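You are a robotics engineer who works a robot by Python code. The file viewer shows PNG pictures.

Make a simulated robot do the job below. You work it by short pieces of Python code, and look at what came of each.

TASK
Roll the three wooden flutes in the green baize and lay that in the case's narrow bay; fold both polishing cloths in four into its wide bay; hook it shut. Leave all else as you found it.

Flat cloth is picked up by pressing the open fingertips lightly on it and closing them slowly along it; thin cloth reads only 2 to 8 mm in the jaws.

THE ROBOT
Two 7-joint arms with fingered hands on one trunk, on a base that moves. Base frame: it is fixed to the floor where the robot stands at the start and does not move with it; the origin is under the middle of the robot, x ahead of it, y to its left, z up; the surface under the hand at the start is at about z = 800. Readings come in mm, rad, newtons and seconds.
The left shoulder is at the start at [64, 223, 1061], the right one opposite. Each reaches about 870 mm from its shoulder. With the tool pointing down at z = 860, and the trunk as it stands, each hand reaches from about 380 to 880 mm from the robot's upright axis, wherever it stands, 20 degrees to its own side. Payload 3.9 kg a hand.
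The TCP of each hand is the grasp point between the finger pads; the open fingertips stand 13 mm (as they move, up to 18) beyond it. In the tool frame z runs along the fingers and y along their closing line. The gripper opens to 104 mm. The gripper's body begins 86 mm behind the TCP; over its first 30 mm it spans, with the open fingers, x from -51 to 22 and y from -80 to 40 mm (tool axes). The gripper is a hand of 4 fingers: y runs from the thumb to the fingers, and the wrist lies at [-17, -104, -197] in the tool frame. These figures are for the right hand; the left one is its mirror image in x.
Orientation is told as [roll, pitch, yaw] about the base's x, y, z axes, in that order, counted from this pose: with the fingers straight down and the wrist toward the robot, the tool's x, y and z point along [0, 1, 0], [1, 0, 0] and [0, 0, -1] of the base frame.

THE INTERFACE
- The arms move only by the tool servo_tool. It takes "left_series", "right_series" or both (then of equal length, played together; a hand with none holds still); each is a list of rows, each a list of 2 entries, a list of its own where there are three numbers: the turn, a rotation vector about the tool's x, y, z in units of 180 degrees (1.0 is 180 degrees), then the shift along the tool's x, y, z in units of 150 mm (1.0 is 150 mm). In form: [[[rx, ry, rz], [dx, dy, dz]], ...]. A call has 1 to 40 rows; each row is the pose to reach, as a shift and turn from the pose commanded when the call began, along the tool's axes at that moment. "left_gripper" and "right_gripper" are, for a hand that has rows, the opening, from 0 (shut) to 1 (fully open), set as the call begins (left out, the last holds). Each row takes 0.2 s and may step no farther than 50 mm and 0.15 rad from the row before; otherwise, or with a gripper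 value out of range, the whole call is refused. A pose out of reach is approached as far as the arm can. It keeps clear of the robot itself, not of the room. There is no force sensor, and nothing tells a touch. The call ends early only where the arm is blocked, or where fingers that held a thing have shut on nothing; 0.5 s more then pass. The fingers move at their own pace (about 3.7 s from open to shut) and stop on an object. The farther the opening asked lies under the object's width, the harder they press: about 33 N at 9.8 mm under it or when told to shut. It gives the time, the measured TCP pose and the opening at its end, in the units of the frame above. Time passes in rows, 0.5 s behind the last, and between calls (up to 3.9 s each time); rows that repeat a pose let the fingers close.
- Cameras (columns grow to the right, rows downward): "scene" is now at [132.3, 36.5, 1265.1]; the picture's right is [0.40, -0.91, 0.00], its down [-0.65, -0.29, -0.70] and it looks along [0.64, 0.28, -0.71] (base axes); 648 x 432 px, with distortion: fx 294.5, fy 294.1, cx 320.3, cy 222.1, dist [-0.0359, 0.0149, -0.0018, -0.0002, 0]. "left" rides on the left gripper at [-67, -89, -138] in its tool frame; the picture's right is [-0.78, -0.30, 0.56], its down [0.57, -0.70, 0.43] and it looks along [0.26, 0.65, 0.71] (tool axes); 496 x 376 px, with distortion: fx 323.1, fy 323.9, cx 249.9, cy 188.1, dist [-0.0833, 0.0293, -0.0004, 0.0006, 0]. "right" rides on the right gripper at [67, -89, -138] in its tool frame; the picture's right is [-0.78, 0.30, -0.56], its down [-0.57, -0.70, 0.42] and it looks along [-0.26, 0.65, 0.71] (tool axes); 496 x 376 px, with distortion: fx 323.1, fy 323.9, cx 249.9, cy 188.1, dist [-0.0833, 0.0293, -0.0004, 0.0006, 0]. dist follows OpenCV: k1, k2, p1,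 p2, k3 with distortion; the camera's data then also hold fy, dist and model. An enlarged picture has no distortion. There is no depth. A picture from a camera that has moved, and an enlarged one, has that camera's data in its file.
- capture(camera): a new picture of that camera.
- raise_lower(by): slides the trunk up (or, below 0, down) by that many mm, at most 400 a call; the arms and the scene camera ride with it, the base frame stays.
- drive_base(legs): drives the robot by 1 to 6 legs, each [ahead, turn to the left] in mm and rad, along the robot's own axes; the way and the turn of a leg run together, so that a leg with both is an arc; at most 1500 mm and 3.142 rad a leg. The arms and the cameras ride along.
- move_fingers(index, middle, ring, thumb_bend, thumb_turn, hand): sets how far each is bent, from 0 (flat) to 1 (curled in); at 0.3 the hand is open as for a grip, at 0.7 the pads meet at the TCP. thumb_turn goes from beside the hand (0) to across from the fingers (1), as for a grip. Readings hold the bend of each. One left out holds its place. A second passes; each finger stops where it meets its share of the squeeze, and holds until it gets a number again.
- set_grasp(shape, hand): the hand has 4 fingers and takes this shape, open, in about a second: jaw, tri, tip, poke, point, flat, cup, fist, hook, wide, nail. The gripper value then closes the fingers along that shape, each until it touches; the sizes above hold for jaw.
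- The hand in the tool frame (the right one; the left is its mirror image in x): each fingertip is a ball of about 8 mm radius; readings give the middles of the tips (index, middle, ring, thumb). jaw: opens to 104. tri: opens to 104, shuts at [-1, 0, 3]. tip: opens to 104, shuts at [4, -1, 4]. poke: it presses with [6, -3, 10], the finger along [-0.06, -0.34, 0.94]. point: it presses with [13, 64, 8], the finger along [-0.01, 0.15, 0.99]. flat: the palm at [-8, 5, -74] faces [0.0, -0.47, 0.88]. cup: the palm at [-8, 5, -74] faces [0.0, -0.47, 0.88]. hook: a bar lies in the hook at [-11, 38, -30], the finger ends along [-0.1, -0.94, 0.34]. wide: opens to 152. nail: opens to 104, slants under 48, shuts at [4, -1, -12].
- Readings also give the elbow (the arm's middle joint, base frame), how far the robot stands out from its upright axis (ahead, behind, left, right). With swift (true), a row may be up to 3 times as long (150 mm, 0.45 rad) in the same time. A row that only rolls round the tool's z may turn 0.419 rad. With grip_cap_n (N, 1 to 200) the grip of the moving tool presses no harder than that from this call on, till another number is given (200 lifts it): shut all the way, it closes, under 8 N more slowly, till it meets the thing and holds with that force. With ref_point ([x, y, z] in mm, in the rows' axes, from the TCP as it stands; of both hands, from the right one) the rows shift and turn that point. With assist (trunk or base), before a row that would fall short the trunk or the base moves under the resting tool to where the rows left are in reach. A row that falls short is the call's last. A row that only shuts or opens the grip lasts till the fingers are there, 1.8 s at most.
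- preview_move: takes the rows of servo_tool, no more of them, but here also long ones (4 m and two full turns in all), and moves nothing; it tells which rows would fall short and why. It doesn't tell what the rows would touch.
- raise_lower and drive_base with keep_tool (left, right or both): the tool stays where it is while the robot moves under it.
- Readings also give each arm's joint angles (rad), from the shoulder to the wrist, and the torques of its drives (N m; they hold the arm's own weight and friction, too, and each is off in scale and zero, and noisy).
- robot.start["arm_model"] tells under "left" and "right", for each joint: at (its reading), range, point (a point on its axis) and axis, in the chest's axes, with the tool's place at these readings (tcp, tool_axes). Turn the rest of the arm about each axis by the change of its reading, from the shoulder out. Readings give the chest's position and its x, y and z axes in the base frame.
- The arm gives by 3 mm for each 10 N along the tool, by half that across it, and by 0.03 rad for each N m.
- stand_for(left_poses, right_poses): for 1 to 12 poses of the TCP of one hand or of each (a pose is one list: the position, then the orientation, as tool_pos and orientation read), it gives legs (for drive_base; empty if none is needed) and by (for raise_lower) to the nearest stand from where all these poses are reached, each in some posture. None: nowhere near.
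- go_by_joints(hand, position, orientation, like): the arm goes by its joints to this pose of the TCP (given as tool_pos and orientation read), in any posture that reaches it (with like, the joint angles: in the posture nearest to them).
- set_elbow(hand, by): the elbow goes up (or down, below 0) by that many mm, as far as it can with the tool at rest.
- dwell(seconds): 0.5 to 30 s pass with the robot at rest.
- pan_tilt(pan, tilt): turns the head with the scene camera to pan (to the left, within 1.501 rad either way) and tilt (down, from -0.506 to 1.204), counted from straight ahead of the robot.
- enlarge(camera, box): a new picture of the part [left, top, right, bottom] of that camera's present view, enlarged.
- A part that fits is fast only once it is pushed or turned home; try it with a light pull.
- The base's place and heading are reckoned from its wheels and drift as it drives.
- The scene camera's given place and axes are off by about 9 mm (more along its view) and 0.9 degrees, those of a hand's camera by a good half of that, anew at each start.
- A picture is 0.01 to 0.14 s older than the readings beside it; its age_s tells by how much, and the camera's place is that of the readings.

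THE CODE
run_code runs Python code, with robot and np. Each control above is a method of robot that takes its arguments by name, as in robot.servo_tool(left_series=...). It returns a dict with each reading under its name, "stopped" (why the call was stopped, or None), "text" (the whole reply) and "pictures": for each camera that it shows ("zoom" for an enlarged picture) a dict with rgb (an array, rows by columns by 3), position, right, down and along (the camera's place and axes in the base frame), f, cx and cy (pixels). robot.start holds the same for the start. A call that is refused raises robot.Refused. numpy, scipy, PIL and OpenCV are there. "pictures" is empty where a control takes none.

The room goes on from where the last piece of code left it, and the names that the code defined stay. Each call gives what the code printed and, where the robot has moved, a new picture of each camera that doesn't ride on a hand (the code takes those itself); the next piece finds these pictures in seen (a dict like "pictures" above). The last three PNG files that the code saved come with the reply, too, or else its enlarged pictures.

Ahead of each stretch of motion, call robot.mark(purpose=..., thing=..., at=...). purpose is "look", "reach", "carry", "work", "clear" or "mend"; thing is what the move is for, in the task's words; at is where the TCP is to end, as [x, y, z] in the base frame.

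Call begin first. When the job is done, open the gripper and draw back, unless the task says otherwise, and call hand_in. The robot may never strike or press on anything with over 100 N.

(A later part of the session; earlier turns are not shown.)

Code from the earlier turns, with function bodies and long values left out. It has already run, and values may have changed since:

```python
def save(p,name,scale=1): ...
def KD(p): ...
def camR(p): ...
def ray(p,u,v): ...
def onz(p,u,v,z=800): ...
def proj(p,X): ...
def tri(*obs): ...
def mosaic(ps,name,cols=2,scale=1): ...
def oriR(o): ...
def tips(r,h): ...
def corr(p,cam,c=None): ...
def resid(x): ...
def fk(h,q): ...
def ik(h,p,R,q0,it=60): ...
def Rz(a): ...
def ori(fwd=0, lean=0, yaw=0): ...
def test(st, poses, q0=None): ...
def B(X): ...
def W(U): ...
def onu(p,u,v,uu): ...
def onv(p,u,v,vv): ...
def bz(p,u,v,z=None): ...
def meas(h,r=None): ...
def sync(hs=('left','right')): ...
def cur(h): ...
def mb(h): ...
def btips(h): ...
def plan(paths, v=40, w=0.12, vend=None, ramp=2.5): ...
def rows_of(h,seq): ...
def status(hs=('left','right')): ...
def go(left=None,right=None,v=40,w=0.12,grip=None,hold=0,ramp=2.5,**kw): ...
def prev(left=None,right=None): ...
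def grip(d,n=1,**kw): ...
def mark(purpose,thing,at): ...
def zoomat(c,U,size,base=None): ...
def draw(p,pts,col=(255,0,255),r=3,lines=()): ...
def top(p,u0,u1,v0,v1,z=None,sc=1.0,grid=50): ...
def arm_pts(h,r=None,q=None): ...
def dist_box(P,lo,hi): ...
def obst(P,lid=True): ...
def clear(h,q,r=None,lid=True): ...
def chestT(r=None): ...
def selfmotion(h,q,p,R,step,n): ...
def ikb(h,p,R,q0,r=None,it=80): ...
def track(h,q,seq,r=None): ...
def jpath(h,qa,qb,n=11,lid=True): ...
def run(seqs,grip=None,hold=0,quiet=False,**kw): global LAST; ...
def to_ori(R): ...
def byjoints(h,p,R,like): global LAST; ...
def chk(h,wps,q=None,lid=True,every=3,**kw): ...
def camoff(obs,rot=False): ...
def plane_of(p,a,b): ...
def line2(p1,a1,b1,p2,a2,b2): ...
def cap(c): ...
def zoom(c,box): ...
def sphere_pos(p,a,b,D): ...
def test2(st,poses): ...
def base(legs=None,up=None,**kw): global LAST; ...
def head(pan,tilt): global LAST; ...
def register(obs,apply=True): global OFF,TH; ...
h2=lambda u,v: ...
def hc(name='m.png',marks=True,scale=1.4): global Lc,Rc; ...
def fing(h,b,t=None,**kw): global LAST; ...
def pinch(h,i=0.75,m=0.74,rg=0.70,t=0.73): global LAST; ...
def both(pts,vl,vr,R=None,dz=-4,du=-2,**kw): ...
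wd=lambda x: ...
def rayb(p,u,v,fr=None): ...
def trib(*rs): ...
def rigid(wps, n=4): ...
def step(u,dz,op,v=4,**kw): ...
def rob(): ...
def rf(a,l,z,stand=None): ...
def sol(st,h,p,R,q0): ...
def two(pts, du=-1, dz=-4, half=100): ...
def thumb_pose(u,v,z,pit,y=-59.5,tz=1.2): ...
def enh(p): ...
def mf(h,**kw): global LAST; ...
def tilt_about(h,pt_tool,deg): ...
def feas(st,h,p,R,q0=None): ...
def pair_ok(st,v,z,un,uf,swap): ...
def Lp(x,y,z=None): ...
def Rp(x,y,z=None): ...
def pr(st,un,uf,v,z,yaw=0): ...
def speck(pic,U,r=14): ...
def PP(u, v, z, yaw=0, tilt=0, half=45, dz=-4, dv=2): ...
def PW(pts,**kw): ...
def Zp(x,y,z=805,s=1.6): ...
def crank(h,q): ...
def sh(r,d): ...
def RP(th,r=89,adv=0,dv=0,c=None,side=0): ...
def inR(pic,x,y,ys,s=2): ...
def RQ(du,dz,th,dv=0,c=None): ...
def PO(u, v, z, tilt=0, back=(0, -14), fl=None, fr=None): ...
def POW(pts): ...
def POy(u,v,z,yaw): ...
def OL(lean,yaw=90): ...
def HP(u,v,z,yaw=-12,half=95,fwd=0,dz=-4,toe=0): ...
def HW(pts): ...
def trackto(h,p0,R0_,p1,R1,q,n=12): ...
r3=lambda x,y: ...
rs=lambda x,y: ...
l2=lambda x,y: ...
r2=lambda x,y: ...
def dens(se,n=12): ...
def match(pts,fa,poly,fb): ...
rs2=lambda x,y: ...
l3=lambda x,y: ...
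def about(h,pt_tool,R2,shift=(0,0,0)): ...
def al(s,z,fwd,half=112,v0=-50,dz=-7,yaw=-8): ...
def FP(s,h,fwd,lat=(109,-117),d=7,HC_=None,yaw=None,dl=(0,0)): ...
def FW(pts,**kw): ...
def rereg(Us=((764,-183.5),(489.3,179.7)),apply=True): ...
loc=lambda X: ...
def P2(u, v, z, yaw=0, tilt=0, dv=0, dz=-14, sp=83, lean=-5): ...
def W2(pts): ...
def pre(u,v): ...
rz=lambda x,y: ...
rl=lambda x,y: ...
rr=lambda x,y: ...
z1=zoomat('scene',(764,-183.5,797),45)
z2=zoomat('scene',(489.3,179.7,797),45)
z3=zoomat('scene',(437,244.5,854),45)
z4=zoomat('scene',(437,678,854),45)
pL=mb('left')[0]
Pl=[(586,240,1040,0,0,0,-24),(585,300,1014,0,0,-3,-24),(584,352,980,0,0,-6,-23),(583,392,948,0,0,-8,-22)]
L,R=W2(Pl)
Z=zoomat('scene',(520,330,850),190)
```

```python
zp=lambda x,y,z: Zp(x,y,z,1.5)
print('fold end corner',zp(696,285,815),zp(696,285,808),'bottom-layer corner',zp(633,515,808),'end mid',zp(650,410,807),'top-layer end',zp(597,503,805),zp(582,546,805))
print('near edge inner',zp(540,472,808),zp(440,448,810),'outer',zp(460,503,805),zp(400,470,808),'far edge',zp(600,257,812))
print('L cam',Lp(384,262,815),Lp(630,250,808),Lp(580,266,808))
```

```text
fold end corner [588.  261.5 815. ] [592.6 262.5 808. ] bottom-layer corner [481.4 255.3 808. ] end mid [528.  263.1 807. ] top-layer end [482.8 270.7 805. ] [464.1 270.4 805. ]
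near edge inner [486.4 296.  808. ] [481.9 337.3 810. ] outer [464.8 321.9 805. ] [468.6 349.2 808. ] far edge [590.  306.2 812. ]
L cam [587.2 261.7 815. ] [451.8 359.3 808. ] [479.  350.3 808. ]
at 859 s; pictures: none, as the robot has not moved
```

```python
Pl=[(582,414,946,0,0,-9,-21),(581,428,918,0,0,-5,-22),(580,426,897,0,0,-1,-23)]
L,R=W2(Pl)
ql=chk('left',L,every=3,v=12); qr=chk('right',R,every=3,v=12); print(crank('left',ql))
mark('work','orange polishing cloth',L[-1][0])
go(left=L,right=R,v=11,hold=1)
hc('m.png'); Z=zoomat('scene',(520,340,840),190); save(Z,'z.png',1.5)
```

```text
0 [582.8 396.7 947.9] [1.11, 1.19, -0.98, 1.75, 2.1, -1.27, -1.07] mg 0.73 el [ 268.4  621.2 1160.3] {'case': 201, 'bench': 258, 'wall': 313, 'lid': 129}
3 [581.5 423.9 934.2] [1.08, 1.21, -0.98, 1.71, 2.12, -1.29, -1.14] mg 0.72 el [ 260.4  625.3 1157. ] {'case': 187, 'bench': 244, 'wall': 315, 'lid': 128}
6 [580.2 427.  901.6] [1.03, 1.19, -1.01, 1.69, 2.09, -1.25, -1.18] mg 0.76 el [ 260.3  624.5 1145. ] {'case': 155, 'bench': 212, 'wall': 316, 'lid': 124}
7 [580. 426. 897.] [1.03, 1.19, -1.01, 1.69, 2.08, -1.24, -1.18] mg 0.76 el [ 260.6  624.1 1143.1] {'case': 150, 'bench': 207, 'wall': 316, 'lid': 123}
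0 [499.8 388.3 926. ] [1.21, 0.52, -1.23, 1.94, 1.05, -1.01, 0.28] mg 0.57 el [ 493.8  -70.  1094. ] {'case': 179, 'bench': 236, 'wall': 411, 'lid': 220}
3 [498.6 414.7 916.9] [1.23, 0.43, -1.25, 1.85, 1.04, -0.99, 0.28] mg 0.67 el [ 492.4  -43.9 1090.8] {'case': 170, 'bench': 227, 'wall': 412, 'lid': 220}
6 [497.6 424.3 886.7] [1.2, 0.39, -1.3, 1.79, 0.99, -0.95, 0.28] mg 0.73 el [ 487.2  -34.8 1077.2] {'case': 140, 'bench': 197, 'wall': 413, 'lid': 216}
8 [497. 425. 874.] [1.18, 0.38, -1.31, 1.77, 0.96, -0.93, 0.28] mg 0.74 el [ 485.   -34.  1071.2] {'case': 128, 'bench': 185, 'wall': 414, 'lid': 215}
(98, 148, array([ 597.,  532., 1093.]), array([ 571.,  482., 1131.]))
stopped: None {} t 860.7 chest 1158.6
l tcp [579.6 426.4 896.3] dev [-0.4  0.4 -0.7] rot dev 0.003 w 3.2 elbow [ 259.8  624.2 1144. ] q [1.03, 1.19, -1.02, 1.69, 2.09, -1.24, -1.19]
r tcp [496.5 425.3 873.5] dev [-0.5  0.3 -0.5] rot dev 0.002 w 3.6 elbow [ 484.4  -33.7 1070. ] q [1.18, 0.37, -1.31, 1.77, 0.96, -0.93, 0.27]
at 861 s; pictures: scene, m.png, z.png
```

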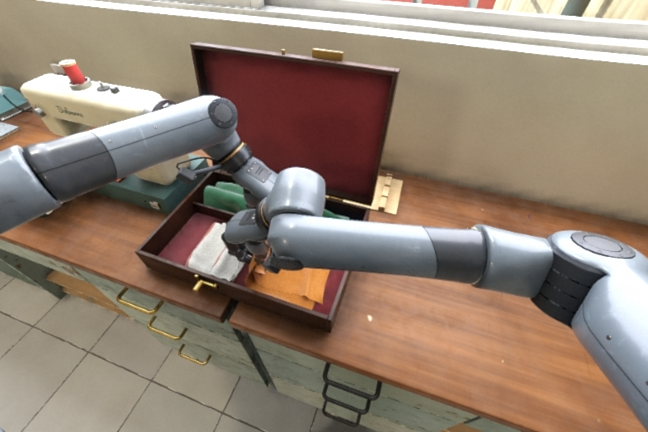

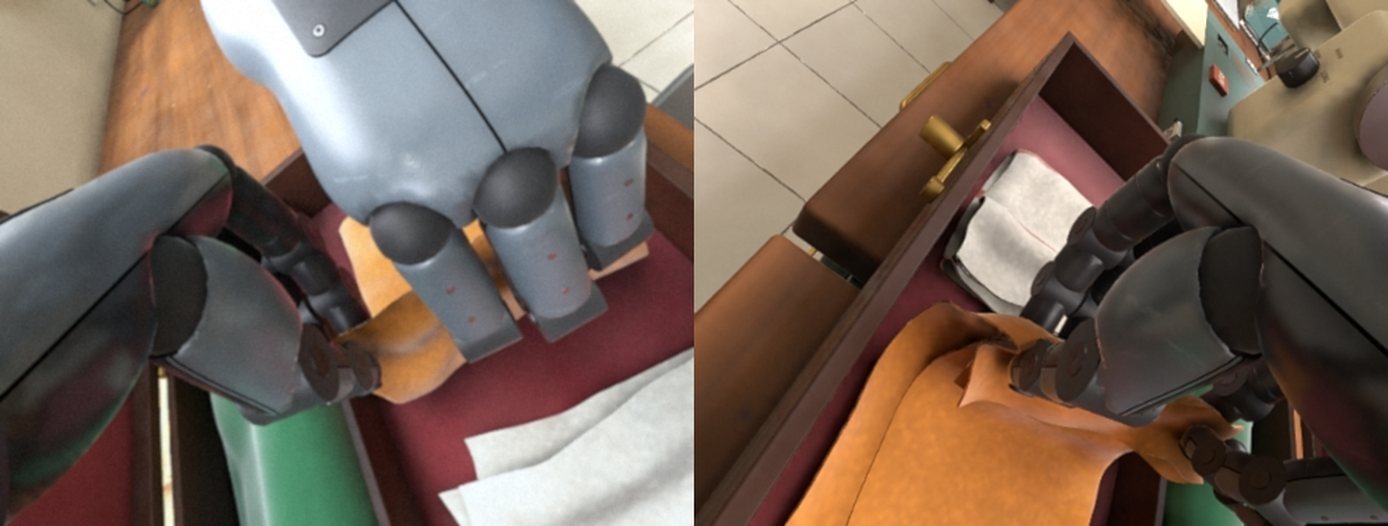

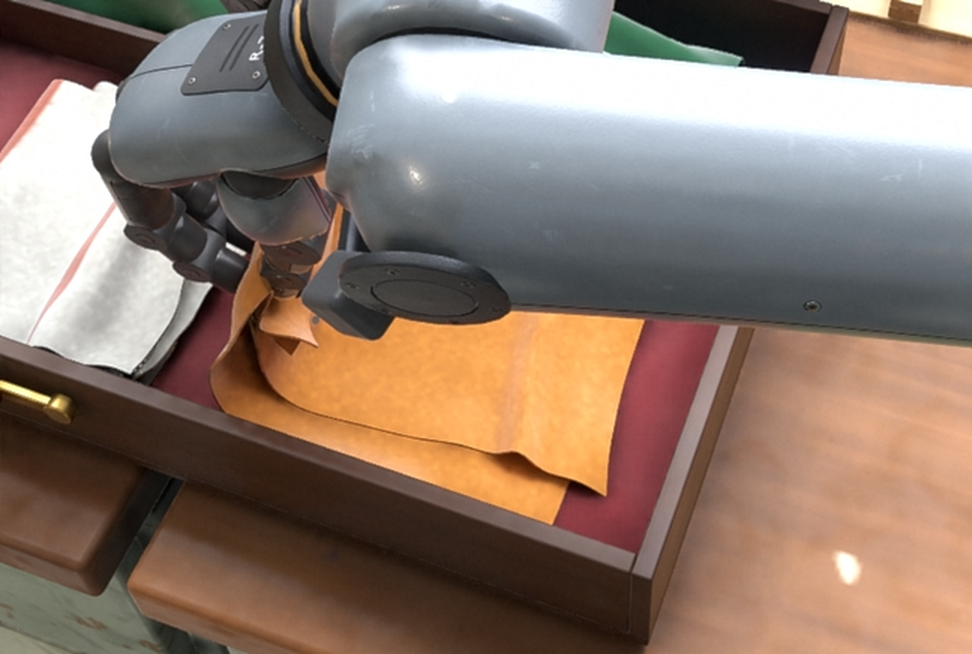

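```python
print('inner corner',zp(605,495,808),'end',zp(612,430,806),zp(643,322,808),'outer end',zp(569,482,805),zp(552,523,805))
print('near edge inner',zp(450,443,807),zp(340,420,808),'outer',zp(330,447,805),zp(225,412,806))
print('L cam fold corner',Lp(338,228,815),Lp(350,218,812),'white corners',Lp(465,438,812),Lp(438,492,812))
print('R cam edges',Rp(790,525,804),Rp(842,525,806),Rp(1090,520,808),'wall foot',Rp(745,520,804))
```

```text
inner corner [480.8 275.2 808. ] end [509.5 282.2 806. ] [561.3 286.1 808. ] outer end [482.7 291.1 805. ] [464.2 291.4 805. ]
near edge inner [481.7 342.  807. ] [475.7 388.3 808. ] outer [464.7 387.8 805. ] [464.2 435.4 806. ]
L cam fold corner [589.6 286.7 815. ] [579.2 282.9 812. ] white corners [573.4 453.8 812. ] [596.7 469.4 812. ]
R cam edges [461.5 342.6 804. ] [478.  349.5 806. ] [595.5 398.6 808. ] wall foot [447.2 338.3 804. ]
at 861 s; pictures: none, as the robot has not moved
```

```python
print('divider',Lp(352,405,841),Lp(400,520,841))
Pl=[(579,414,898,0,-3,5,-23),(578,392,893,0,-7,6,-19),(576,366,876,0,-11,10,-12),(574,349,859,0,-12,12,-8),(572,344,848,0,-12,12,-6)]
L,R=W2(Pl)
ql=chk('left',L,every=3,v=12); qr=chk('right',R,every=3,v=12); print(crank('left',ql))
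mark('work','orange polishing cloth',L[-1][0])
go(left=L,right=R,v=11,hold=1)
hc('m.png'); Z=zoomat('scene',(520,340,830),170); save(Z,'z.png',1.5)
```

```text
divider [610.1 422.3 841. ] [605.9 478.8 841. ]
0 [579.6 421.7 897.6] [1.03, 1.19, -1.01, 1.69, 2.1, -1.24, -1.19] mg 0.76 el [ 260.5  624.2 1142.6] {'case': 149, 'bench': 206, 'wall': 317, 'lid': 124}
3 [578.  391.9 893. ] [0.99, 1.16, -0.99, 1.69, 2.16, -1.19, -1.21] mg 0.70 el [ 262.4  621.8 1131.1] {'case': 136, 'bench': 193, 'wall': 318, 'lid': 123}
6 [575.9 364.8 875. ] [0.95, 1.11, -0.99, 1.69, 2.18, -1.13, -1.24] mg 0.68 el [ 265.8  617.1 1115.4] {'case': 111, 'bench': 168, 'wall': 321, 'lid': 121}
9 [572.8 345.5 852. ] [0.92, 1.07, -1.01, 1.69, 2.16, -1.08, -1.24] mg 0.71 el [ 269.6  611.9 1102.8] {'case': 87, 'bench': 144, 'wall': 324, 'lid': 120}
10 [572. 344. 848.] [0.92, 1.07, -1.02, 1.69, 2.15, -1.07, -1.25] mg 0.71 el [ 269.8  611.4 1101.1] {'case': 83, 'bench': 140, 'wall': 325, 'lid': 120}
0 [496.2 420.7 874.9] [1.2, 0.37, -1.31, 1.77, 0.99, -0.97, 0.27] mg 0.75 el [ 486.1  -30.3 1075.5] {'case': 131, 'bench': 188, 'wall': 414, 'lid': 216}
3 [494.4 390.  871.9] [1.23, 0.41, -1.32, 1.82, 1.05, -1.07, 0.27] mg 0.70 el [ 490.6  -38.8 1086.2] {'case': 135, 'bench': 192, 'wall': 416, 'lid': 218}
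6 [491.4 362.8 853.2] [1.21, 0.46, -1.35, 1.86, 1.05, -1.1, 0.27] mg 0.65 el [ 490.5  -53.3 1083.3] {'case': 119, 'bench': 176, 'wall': 419, 'lid': 219}
8 [489. 356. 842.] [1.19, 0.47, -1.37, 1.88, 1.02, -1.09, 0.27] mg 0.64 el [ 488.9  -59.6 1077.9] {'case': 107, 'bench': 164, 'wall': 422, 'lid': 219}
(137, 193, array([ 589.,  488., 1017.]), array([ 567.,  447., 1066.]))
stopped: None {} t 863.4 chest 1160.4
l tcp [571.6 344.2 847.6] dev [-0.4  0.2 -0.4] rot dev 0.004 w 2.8 elbow [ 267.8  610.7 1098. ] q [0.9, 1.06, -0.99, 1.7, 2.13, -1.08, -1.24]
r tcp [488.8 356.5 841.9] dev [-0.2  0.5 -0.1] rot dev 0.002 w 3.6 elbow [ 489.   -58.9 1078.9] q [1.18, 0.47, -1.38, 1.88, 1.02, -1.08, 0.28]
at 863 s; pictures: scene, m.png, z.png
```

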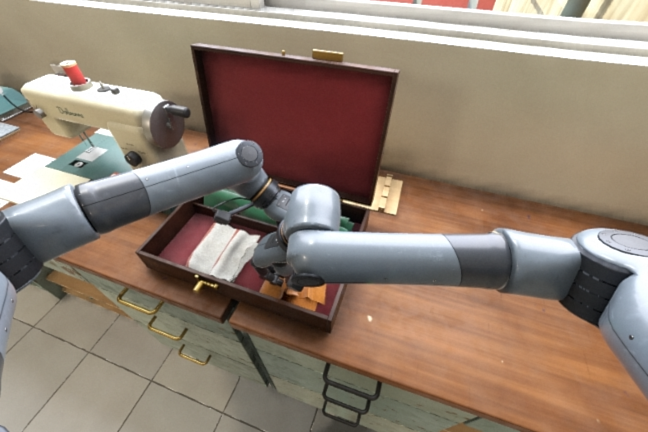

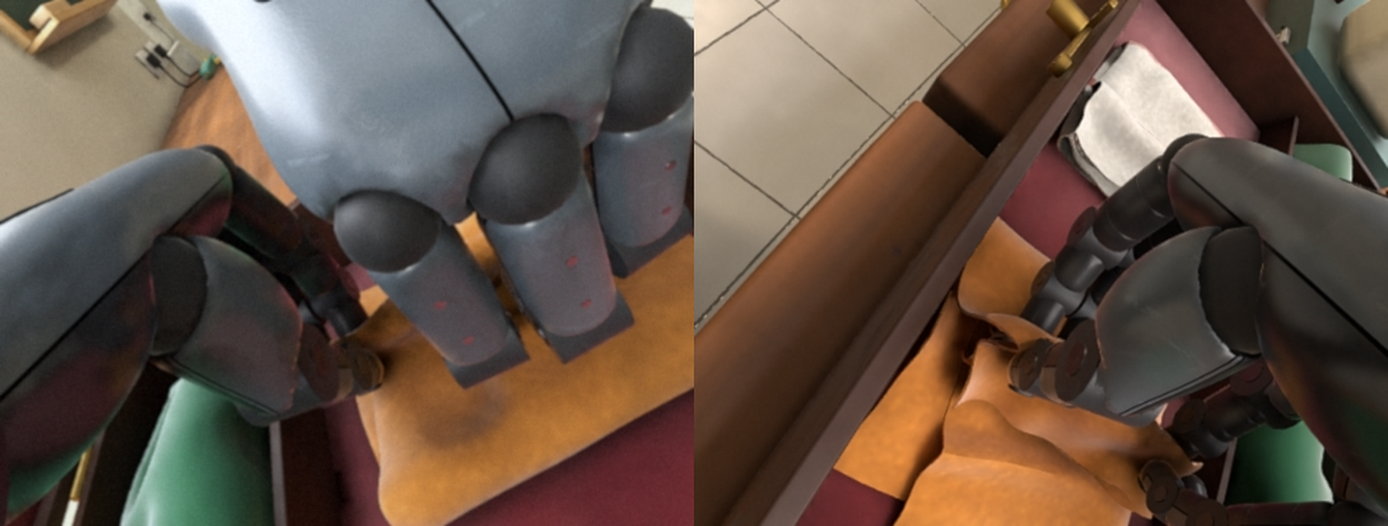

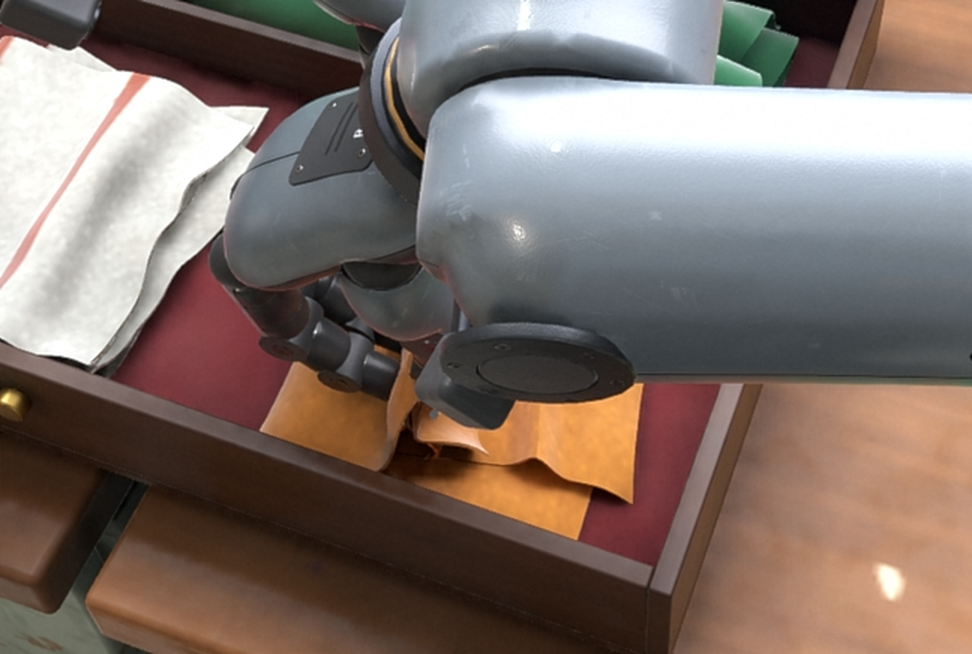

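```python
print('fold scene',zp(260,430,815),zp(297,362,815),'L cam',Lp(440,525,818),Lp(690,392,818),Lp(382,505,818),'R cam',Rp(1000,218,815),Rp(1050,260,815))
print('hems',zp(632,503,808),zp(593,488,805),zp(640,390,806),Rp(835,468,804),Rp(903,500,804))
print('flap',trib(rz(488,452),rr(945,451)),trib(rz(488,452),rr(955,408)))
zr=zoom('right',[130,190,376,376]); save(zr,'r.png',2.2)
```

```text
fold scene [460.3 405.  815. ] [489.8 405.  815. ] L cam [566.4 406.5 818. ] [484.  406.2 818. ] [585.3 391.9 818. ] R cam [451.6 403.6 815. ] [483.3 404.  815. ]
hems [481.5 270.8 808. ] [483.7 286.2 805. ] [525.8 282.9 806. ] [453.  284.6 804. ] [481.7 286.  804. ]
flap (array([439.1, 299.8, 911.3]), [3.5, 3.5]) (array([468.3, 318.4, 839.3]), [0.2, 0.2])
at 863 s; pictures: r.png
```

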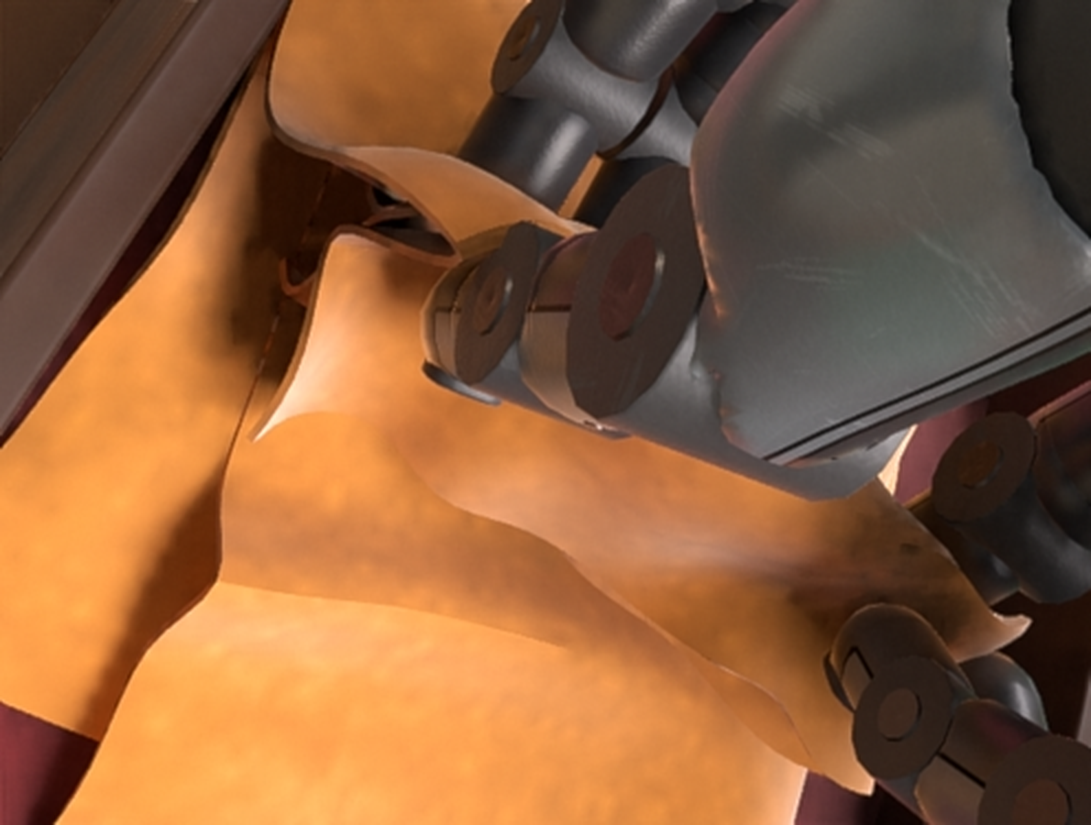

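```python
Pl=[(572,352,839,0,-8,12,-5),(572,358,832,0,0,11,-4)]
L,R=W2(Pl)
mark('work','orange polishing cloth',L[-1][0])
go(left=L,right=R,v=7,w=0.07,hold=1)
grip({'left':22,'right':22},n=3)
hc('m.png'); Z=zoomat('scene',(500,340,820),120); save(Z,'z.png',1.5); print(btips('left').round(1)); print(btips('right').round(1))
```

```text
stopped: None {} t 865.3 chest 1160.2
l tcp [571.7 358.  832.1] dev [-0.3  0.   0.1] rot dev 0.003 w 2.8 elbow [ 278.5  608.9 1114. ] q [0.99, 1.07, -1.12, 1.75, 1.94, -1.06, -1.09]
r tcp [488.5 369.9 828.1] dev [-0.5  0.9  0.1] rot dev 0.005 w 3.6 elbow [ 475.1  -87.8 1048.1] q [1.05, 0.52, -1.37, 1.91, 0.85, -0.87, 0.28]
stopped: None {} t 866.8 chest 1160.1
l tcp [571.4 358.7 832. ] dev [-0.6  0.7  0. ] rot dev 0.002 w 23.4 elbow [ 278.5  608.9 1114. ] q [0.99, 1.07, -1.12, 1.75, 1.94, -1.06, -1.09]
r tcp [488.2 370.2 828. ] dev [-0.8  1.2  0. ] rot dev 0.004 w 23.2 elbow [ 475.1  -87.8 1048.1] q [1.05, 0.52, -1.37, 1.91, 0.85, -0.87, 0.28]
[[563.4 339.5 827.3]
 [582.9 339.7 828.9]
 [603.1 340.1 832.5]
 [571.7 377.7 830. ]]
[[481.6 389.1 823.3]
 [499.3 388.6 825.4]
 [519.4 389.2 830.6]
 [487.7 350.7 824.3]]
at 867 s; pictures: scene, m.png, z.png
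```

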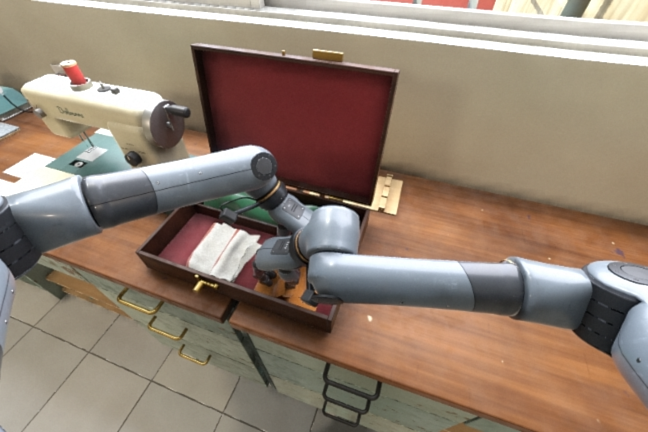

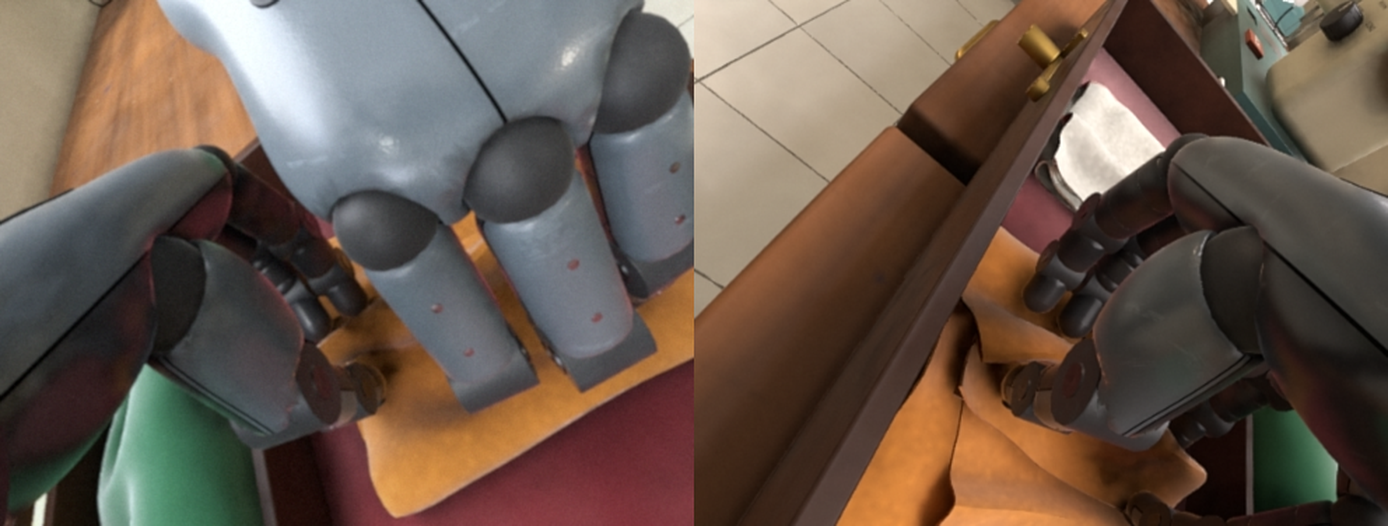

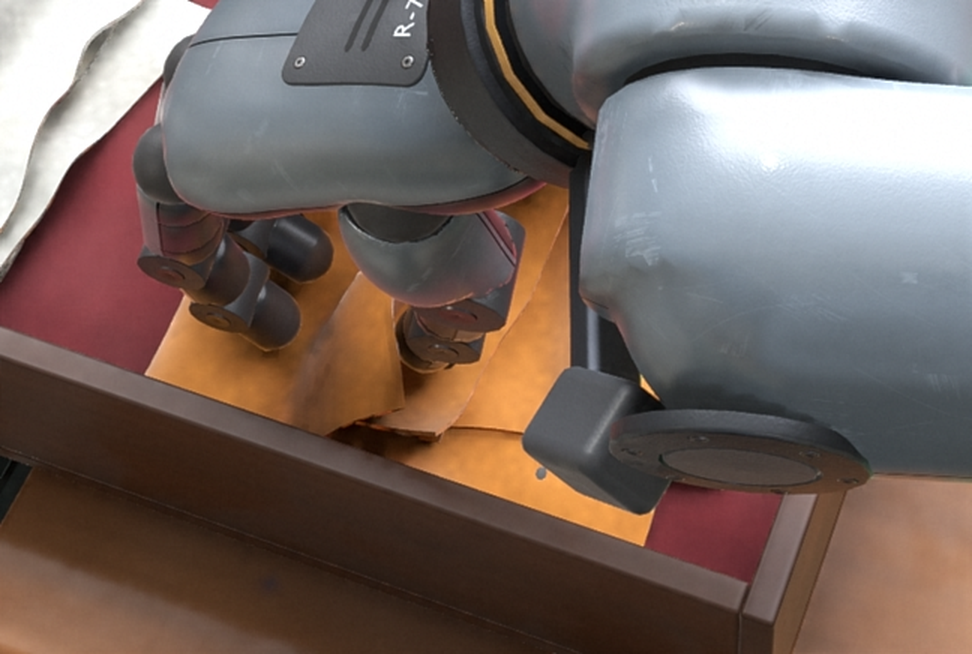

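```python
print('flap hem near',zp(435,440,815),zp(480,360,815),Rp(960,390,812),Rp(1000,440,812),Rp(1090,490,812))
go(left=[((571,360,824),ori(1.0,0,-90))],right=[((489,371,819),ori(1.5,-3,90))],v=5,hold=1)
print(btips('left').round(1)); print(btips('right').round(1))
hc('m.png'); Z=zoomat('scene',(500,340,820),120); save(Z,'z.png',1.5)
```

```text
flap hem near [468.1 340.7 815. ] [492.3 338.7 815. ] [469.2 342.2 812. ] [491.7 334.6 812. ] [538.7 336.8 812. ]
stopped: None {} t 868.4 chest 1159.9
l tcp [570.9 359.2 825.7] dev [-0.1 -0.8  1.7] rot dev 0.010 w 20.4 elbow [ 276.7  609.5 1110.1] q [0.97, 1.06, -1.12, 1.75, 1.95, -1.05, -1.11]
r tcp [488.2 370.9 821.2] dev [-0.8 -0.1  2.2] rot dev 0.008 w 23.1 elbow [ 474.2  -87.5 1046.1] q [1.04, 0.52, -1.37, 1.88, 0.88, -0.84, 0.26]
[[562.9 340.  821.1]
 [582.4 339.4 821.9]
 [602.  340.6 825.7]
 [571.  377.2 822.8]]
[[481.5 389.9 816.8]
 [499.3 389.4 818.4]
 [519.5 390.  823.1]
 [487.7 351.5 817.4]]
at 868 s; pictures: scene, m.png, z.png
```

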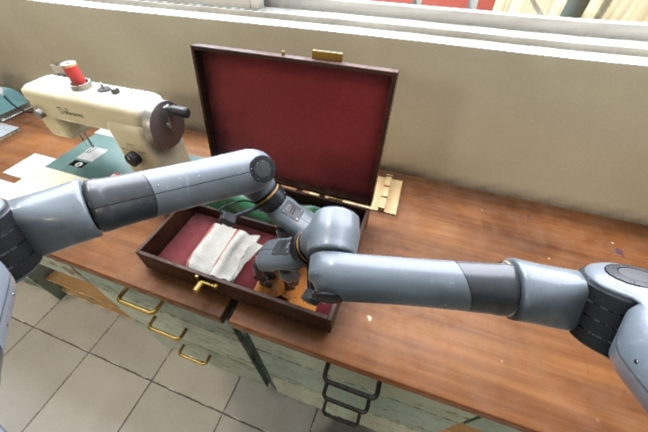

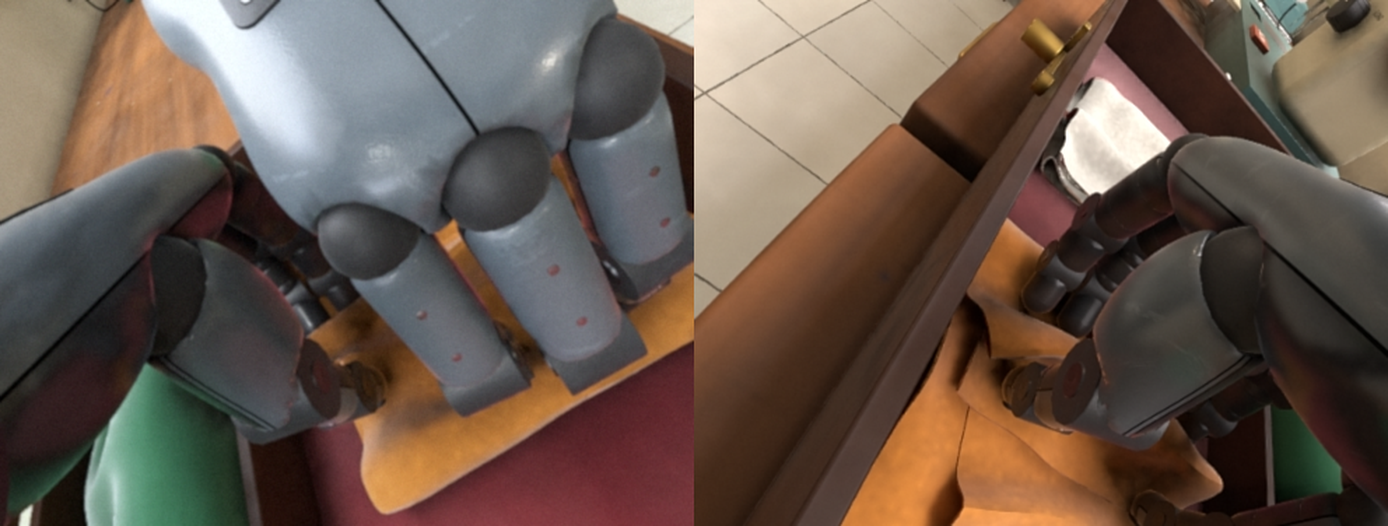

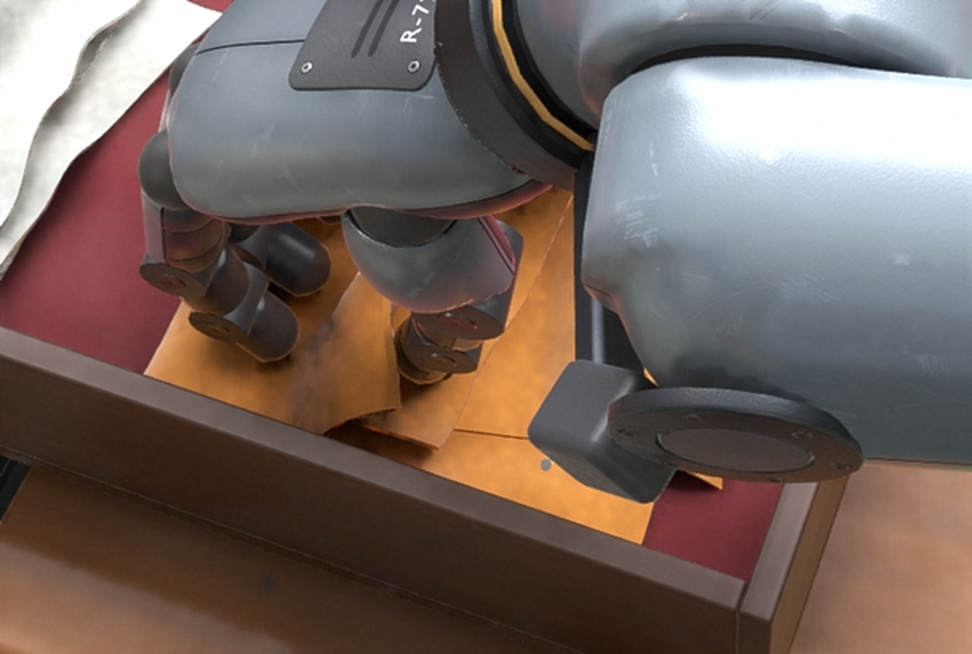

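```python
mark('work','orange polishing cloth',cur('right')[0])
mf('right',thumb_bend=0.42); mf('left',index=0.42,middle=0.42)
hc('m.png'); Z=zoomat('scene',(500,340,820),120); save(Z,'z.png',1.5); print(btips('left').round(1)); print(btips('right').round(1))
```

```text
None 49.1 [[6.9, 18.9, 4.4], [-10.9, 18.4, 3.8], [-31.4, 19.0, 0.3], [-4.0, -43.9, 1.2]] [0.62, 0.61, 0.62, 0.46, 1.0] [-0.5  0.9  0.8]
None 49.8 [[-11.1, 44.2, 4.5], [10.6, 43.6, 4.4], [31.2, 18.5, 0.7], [-0.7, -21.2, 2.0]] [0.42, 0.42, 0.62, 0.6, 1.0] [-0.5  0.1  0.8]
[[559.4 315.8 821.2]
 [581.1 316.4 821.4]
 [601.7 341.6 824.7]
 [569.8 381.3 822.4]]
[[481.8 390.8 815.4]
 [499.6 390.3 817. ]
 [519.9 390.9 821.7]
 [492.8 328.  817.9]]
at 871 s; pictures: scene, m.png, z.png
```

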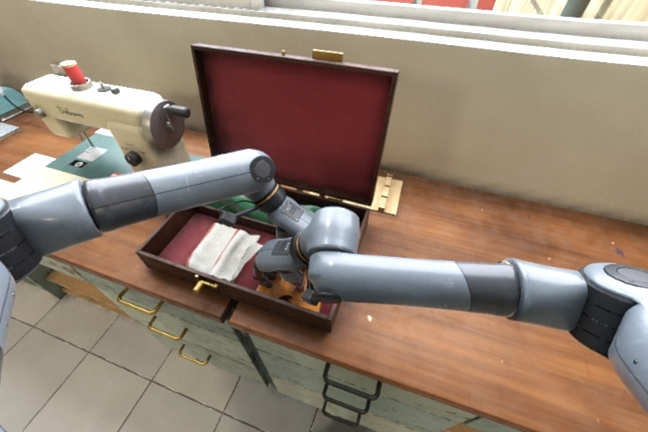

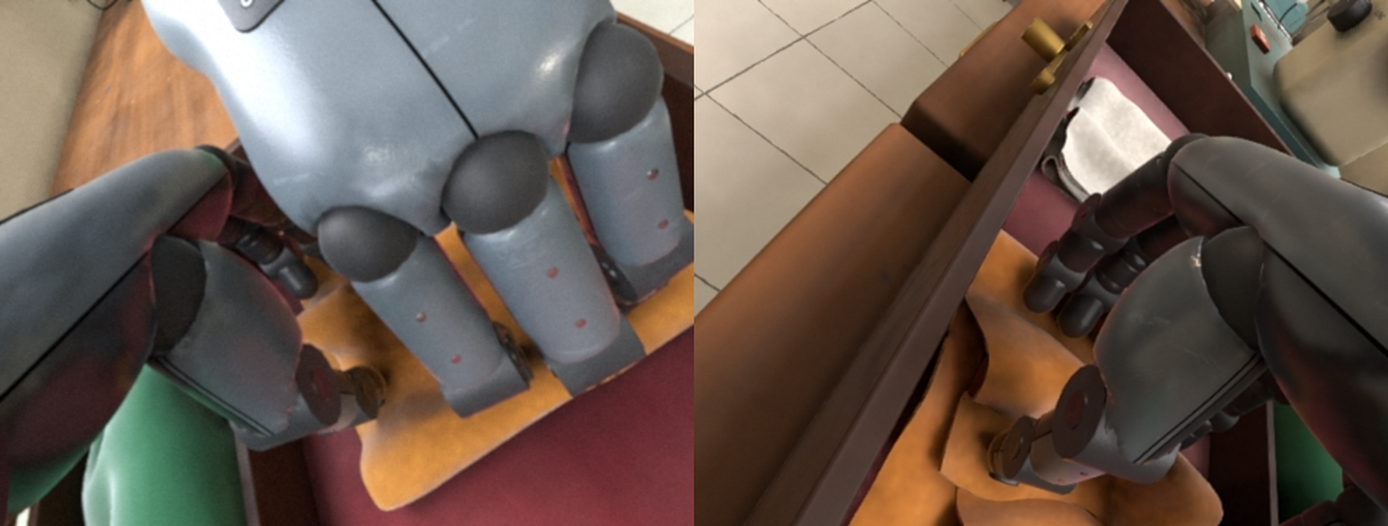

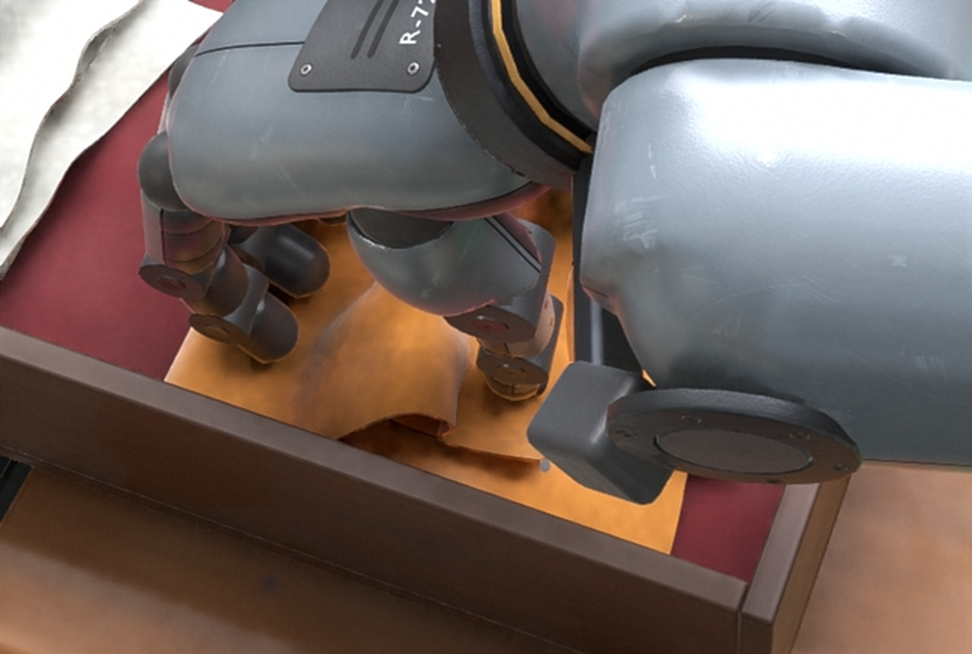

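```python
mf('right',thumb_bend=0.27); mf('left',index=0.28,middle=0.28)
hc('m.png'); Z=zoomat('scene',(500,340,820),120); save(Z,'z.png',1.5); print(btips('left').round(1)); print(btips('right').round(1))
```

```text
None 66.5 [[6.9, 18.9, 4.4], [-10.9, 18.4, 3.8], [-31.4, 19.0, 0.3], [-5.5, -61.3, 0.6]] [0.62, 0.61, 0.62, 0.38, 1.0] [-0.3  0.9  0.5]
None 66.4 [[-11.8, 59.6, 2.0], [10.5, 63.1, 4.2], [31.2, 18.5, 0.7], [-0.7, -21.2, 2.0]] [0.29, 0.28, 0.62, 0.55, 1.0] [-0.6  0.1  0.7]
[[558.6 300.5 823.8]
 [580.9 297.  821.8]
 [601.6 341.6 824.5]
 [569.7 381.3 822.3]]
[[481.7 390.9 815.1]
 [499.4 390.4 816.6]
 [519.7 391.  821.3]
 [494.1 310.6 817.7]]
at 873 s; pictures: scene, m.png, z.png
```

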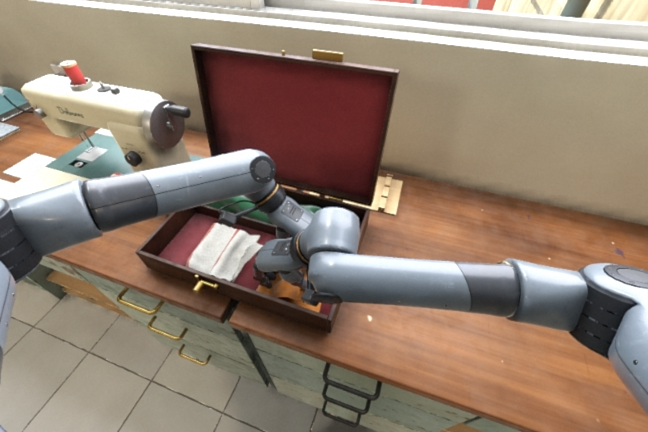

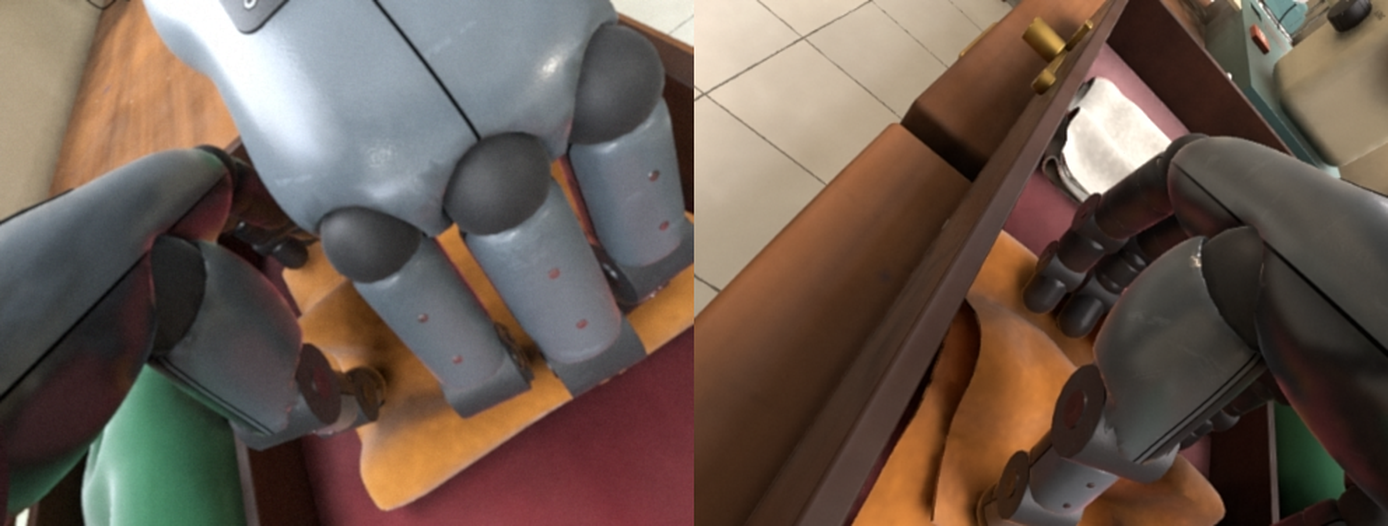

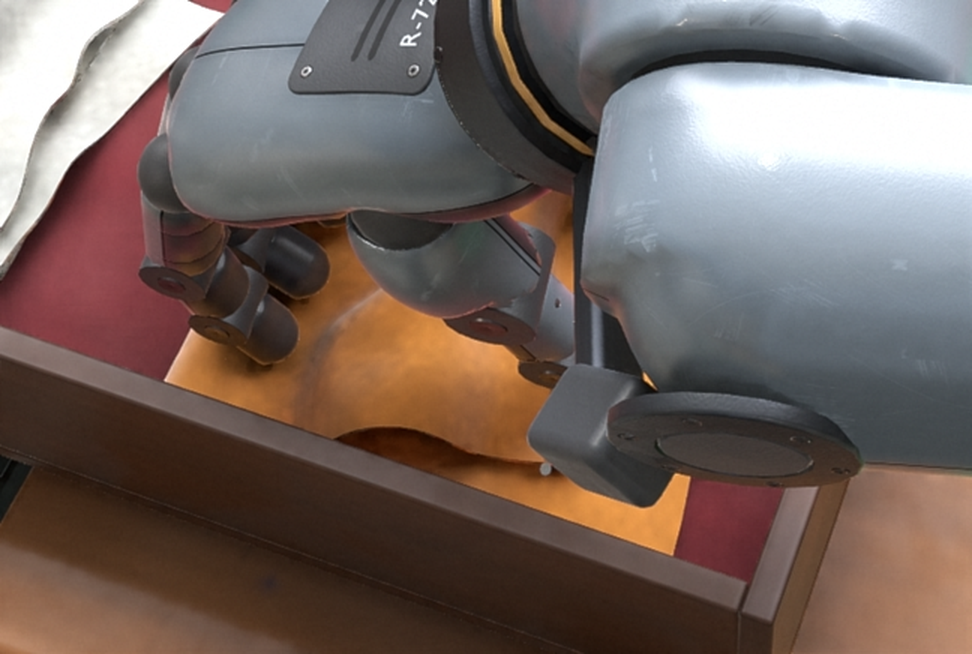

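```python
L=[((570,360,845),ori(1,0,-90)),((568,365,880),ori(1,0,-90))]
R=[((489,371,850),ori(1.5,-3,90)),((490,330,910),ori(1.5,0,85))]
R+= [((520,215,935),ori(3,0,60))]; L+=[((568,365,885),ori(1,0,-90))]
ql=chk('left',L,every=6,v=20); qr=chk('right',R,every=3,v=20)
mark('clear','orange polishing cloth',R[-1][0])
go(left=L,right=R,v=[12,22,28],hold=1)
hc('m.png'); Z=zoomat('scene',(525,345,815),130); save(Z,'z.png',1.6)
```

```text
0 [570.7 360.  831.2] [0.98, 1.07, -1.11, 1.75, 1.95, -1.07, -1.1] mg 0.76 el [ 276.5  609.2 1112.7] {'case': 84, 'bench': 141, 'wall': 325, 'lid': 121}
4 [568. 365. 885.] [1.03, 1.14, -1.06, 1.82, 2.01, -1.13, -1.05] mg 0.70 el [ 268.9  618.1 1136.9] {'case': 137, 'bench': 194, 'wall': 328, 'lid': 133}
0 [489.  371.  826.4] [1.05, 0.52, -1.36, 1.89, 0.89, -0.85, 0.26] mg 0.62 el [ 474.4  -88.7 1047.6] {'case': 79, 'bench': 136, 'wall': 415, 'lid': 209}
3 [489.2 362.5 876.5] [1.1, 0.58, -1.29, 1.99, 0.98, -0.92, 0.29] mg 0.52 el [ 482.9  -99.  1070.7] {'case': 129, 'bench': 186, 'wall': 413, 'lid': 216}
6 [490.5 322.6 913.5] [1.09, 0.73, -1.21, 2.15, 1.03, -0.98, 0.38] mg 0.37 el [ 480.  -139.5 1086.2] {'case': 165, 'bench': 222, 'wall': 415, 'lid': 222}
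9 [502.  271.  929.7] [1.01, 0.9, -1.15, 2.31, 0.94, -1.02, 0.56] mg 0.21 el [ 462.1 -190.6 1092.6] {'case': 187, 'bench': 238, 'wall': 418, 'lid': 232}
12 [517.7 222.  934.9] [0.91, 1.06, -1.1, 2.42, 0.83, -1.05, 0.73] mg 0.09 el [ 436.6 -234.4 1098.1] {'case': 206, 'bench': 242, 'wall': 420, 'lid': 247}
13 [520. 215. 935.] [0.9, 1.08, -1.09, 2.43, 0.81, -1.05, 0.75] mg 0.08 el [ 432.4 -240.2 1098.9] {'case': 208, 'bench': 242, 'wall': 420, 'lid': 249}
stopped: None {} t 876.2 chest 1160.2
l tcp [568.2 364.8 885. ] dev [ 0.2 -0.2 -0. ] rot dev 0.006 w 68.5 elbow [ 268.5  619.  1137.9] q [1.04, 1.15, -1.07, 1.82, 2.02, -1.12, -1.05]
r tcp [519.8 216.5 934.4] dev [-0.2  1.5 -0.6] rot dev 0.002 w 66.6 elbow [ 432.2 -239.4 1097. ] q [0.89, 1.08, -1.09, 2.43, 0.8, -1.05, 0.75]
at 876 s; pictures: scene, m.png, z.png
```

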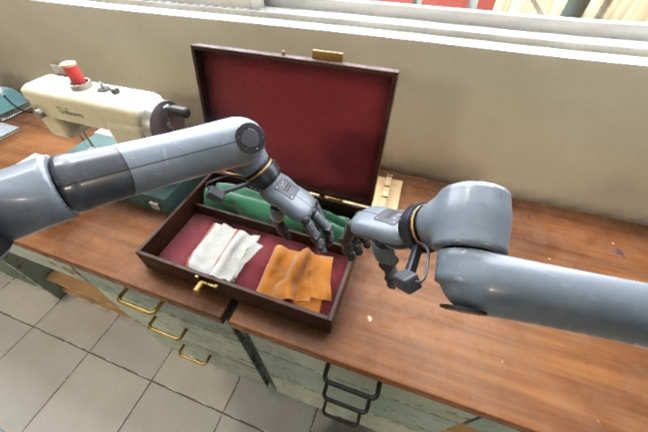

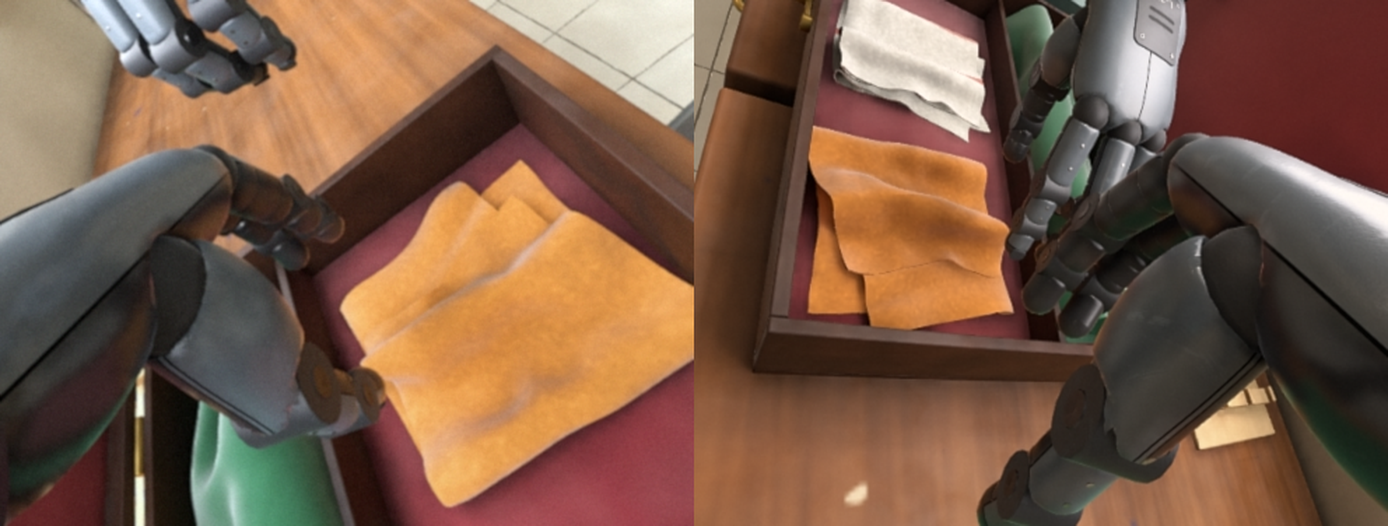

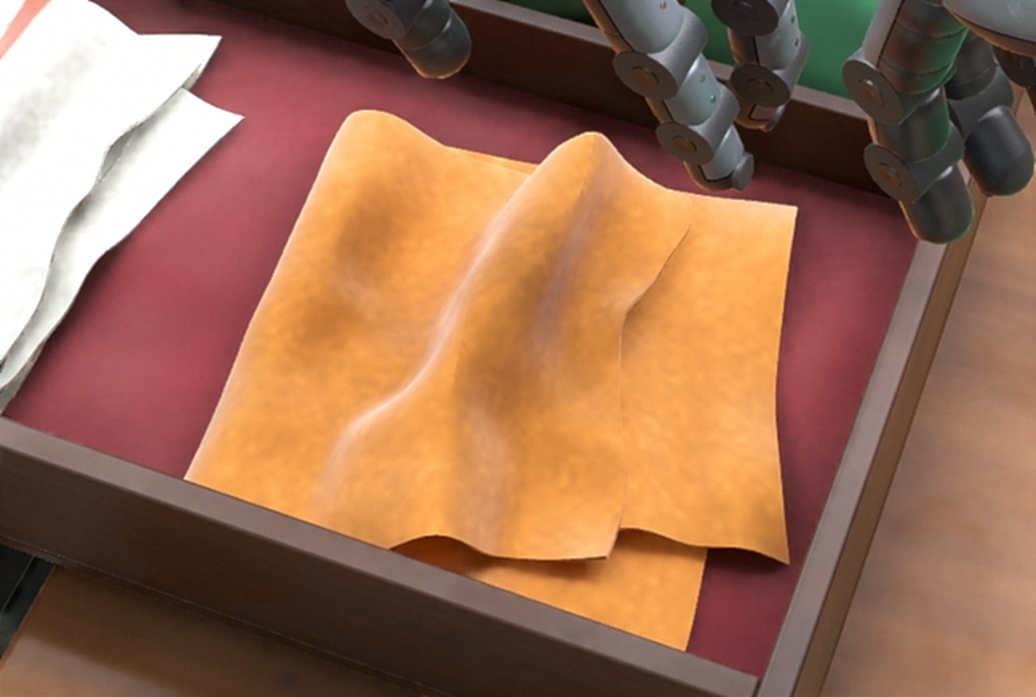

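```python
rz=lambda x,y: rayb(Z,x/1.6,y/1.6)
print('top near',trib(rz(608,557),rr(848,271)),Zp(608,557,812),'top mid',Zp(622,330,812),'top far',Zp(692,200,810))
print('lower',Zp(788,563,807),Zp(797,208,807),Zp(775,380,806),Zp(687,650,804),Zp(706,549,804))
print('fold',Zp(185,478,812),Zp(270,290,812),Zp(345,118,818))
print('hump far',trib(rz(595,133),rr(1008,228)),'hump near',trib(rz(437,536),rr(832,195)))
print('L cam top hem',Lp(572,211,816),Lp(500,280,816),Lp(400,335,816),'lower',Lp(462,181,810),Lp(521,160,808),Lp(342,305,810))
zr=zoom('right',[60,70,260,250]); save(zr,'r.png',2.0)
```

```text
top near (array([471.9, 299.1, 821. ]), [1.7, 1.7]) [477.6 301.9 812. ] top mid [541.  322.1 812. ] top far [588.8 319.  810. ]
lower [493.5 259.1 807. ] [598.2 290.5 807. ] [543.5 279.  806. ] [464.4 276.1 804. ] [491.6 280.6 804. ]
fold [461.7 413.3 812. ] [520.6 418.2 812. ] [577.3 421.3 818. ]
hump far (array([581.1, 345.6, 835.9]), [2.6, 2.6]) hump near (array([455.8, 336.9, 838.7]), [1.0, 1.0])
L cam top hem [460.  329.7 816. ] [506.9 339.  816. ] [566. 333. 816.] lower [491.7 264.4 810. ] [458.6 277.1 808. ] [594.5 287.8 810. ]
at 876 s; pictures: r.png
```

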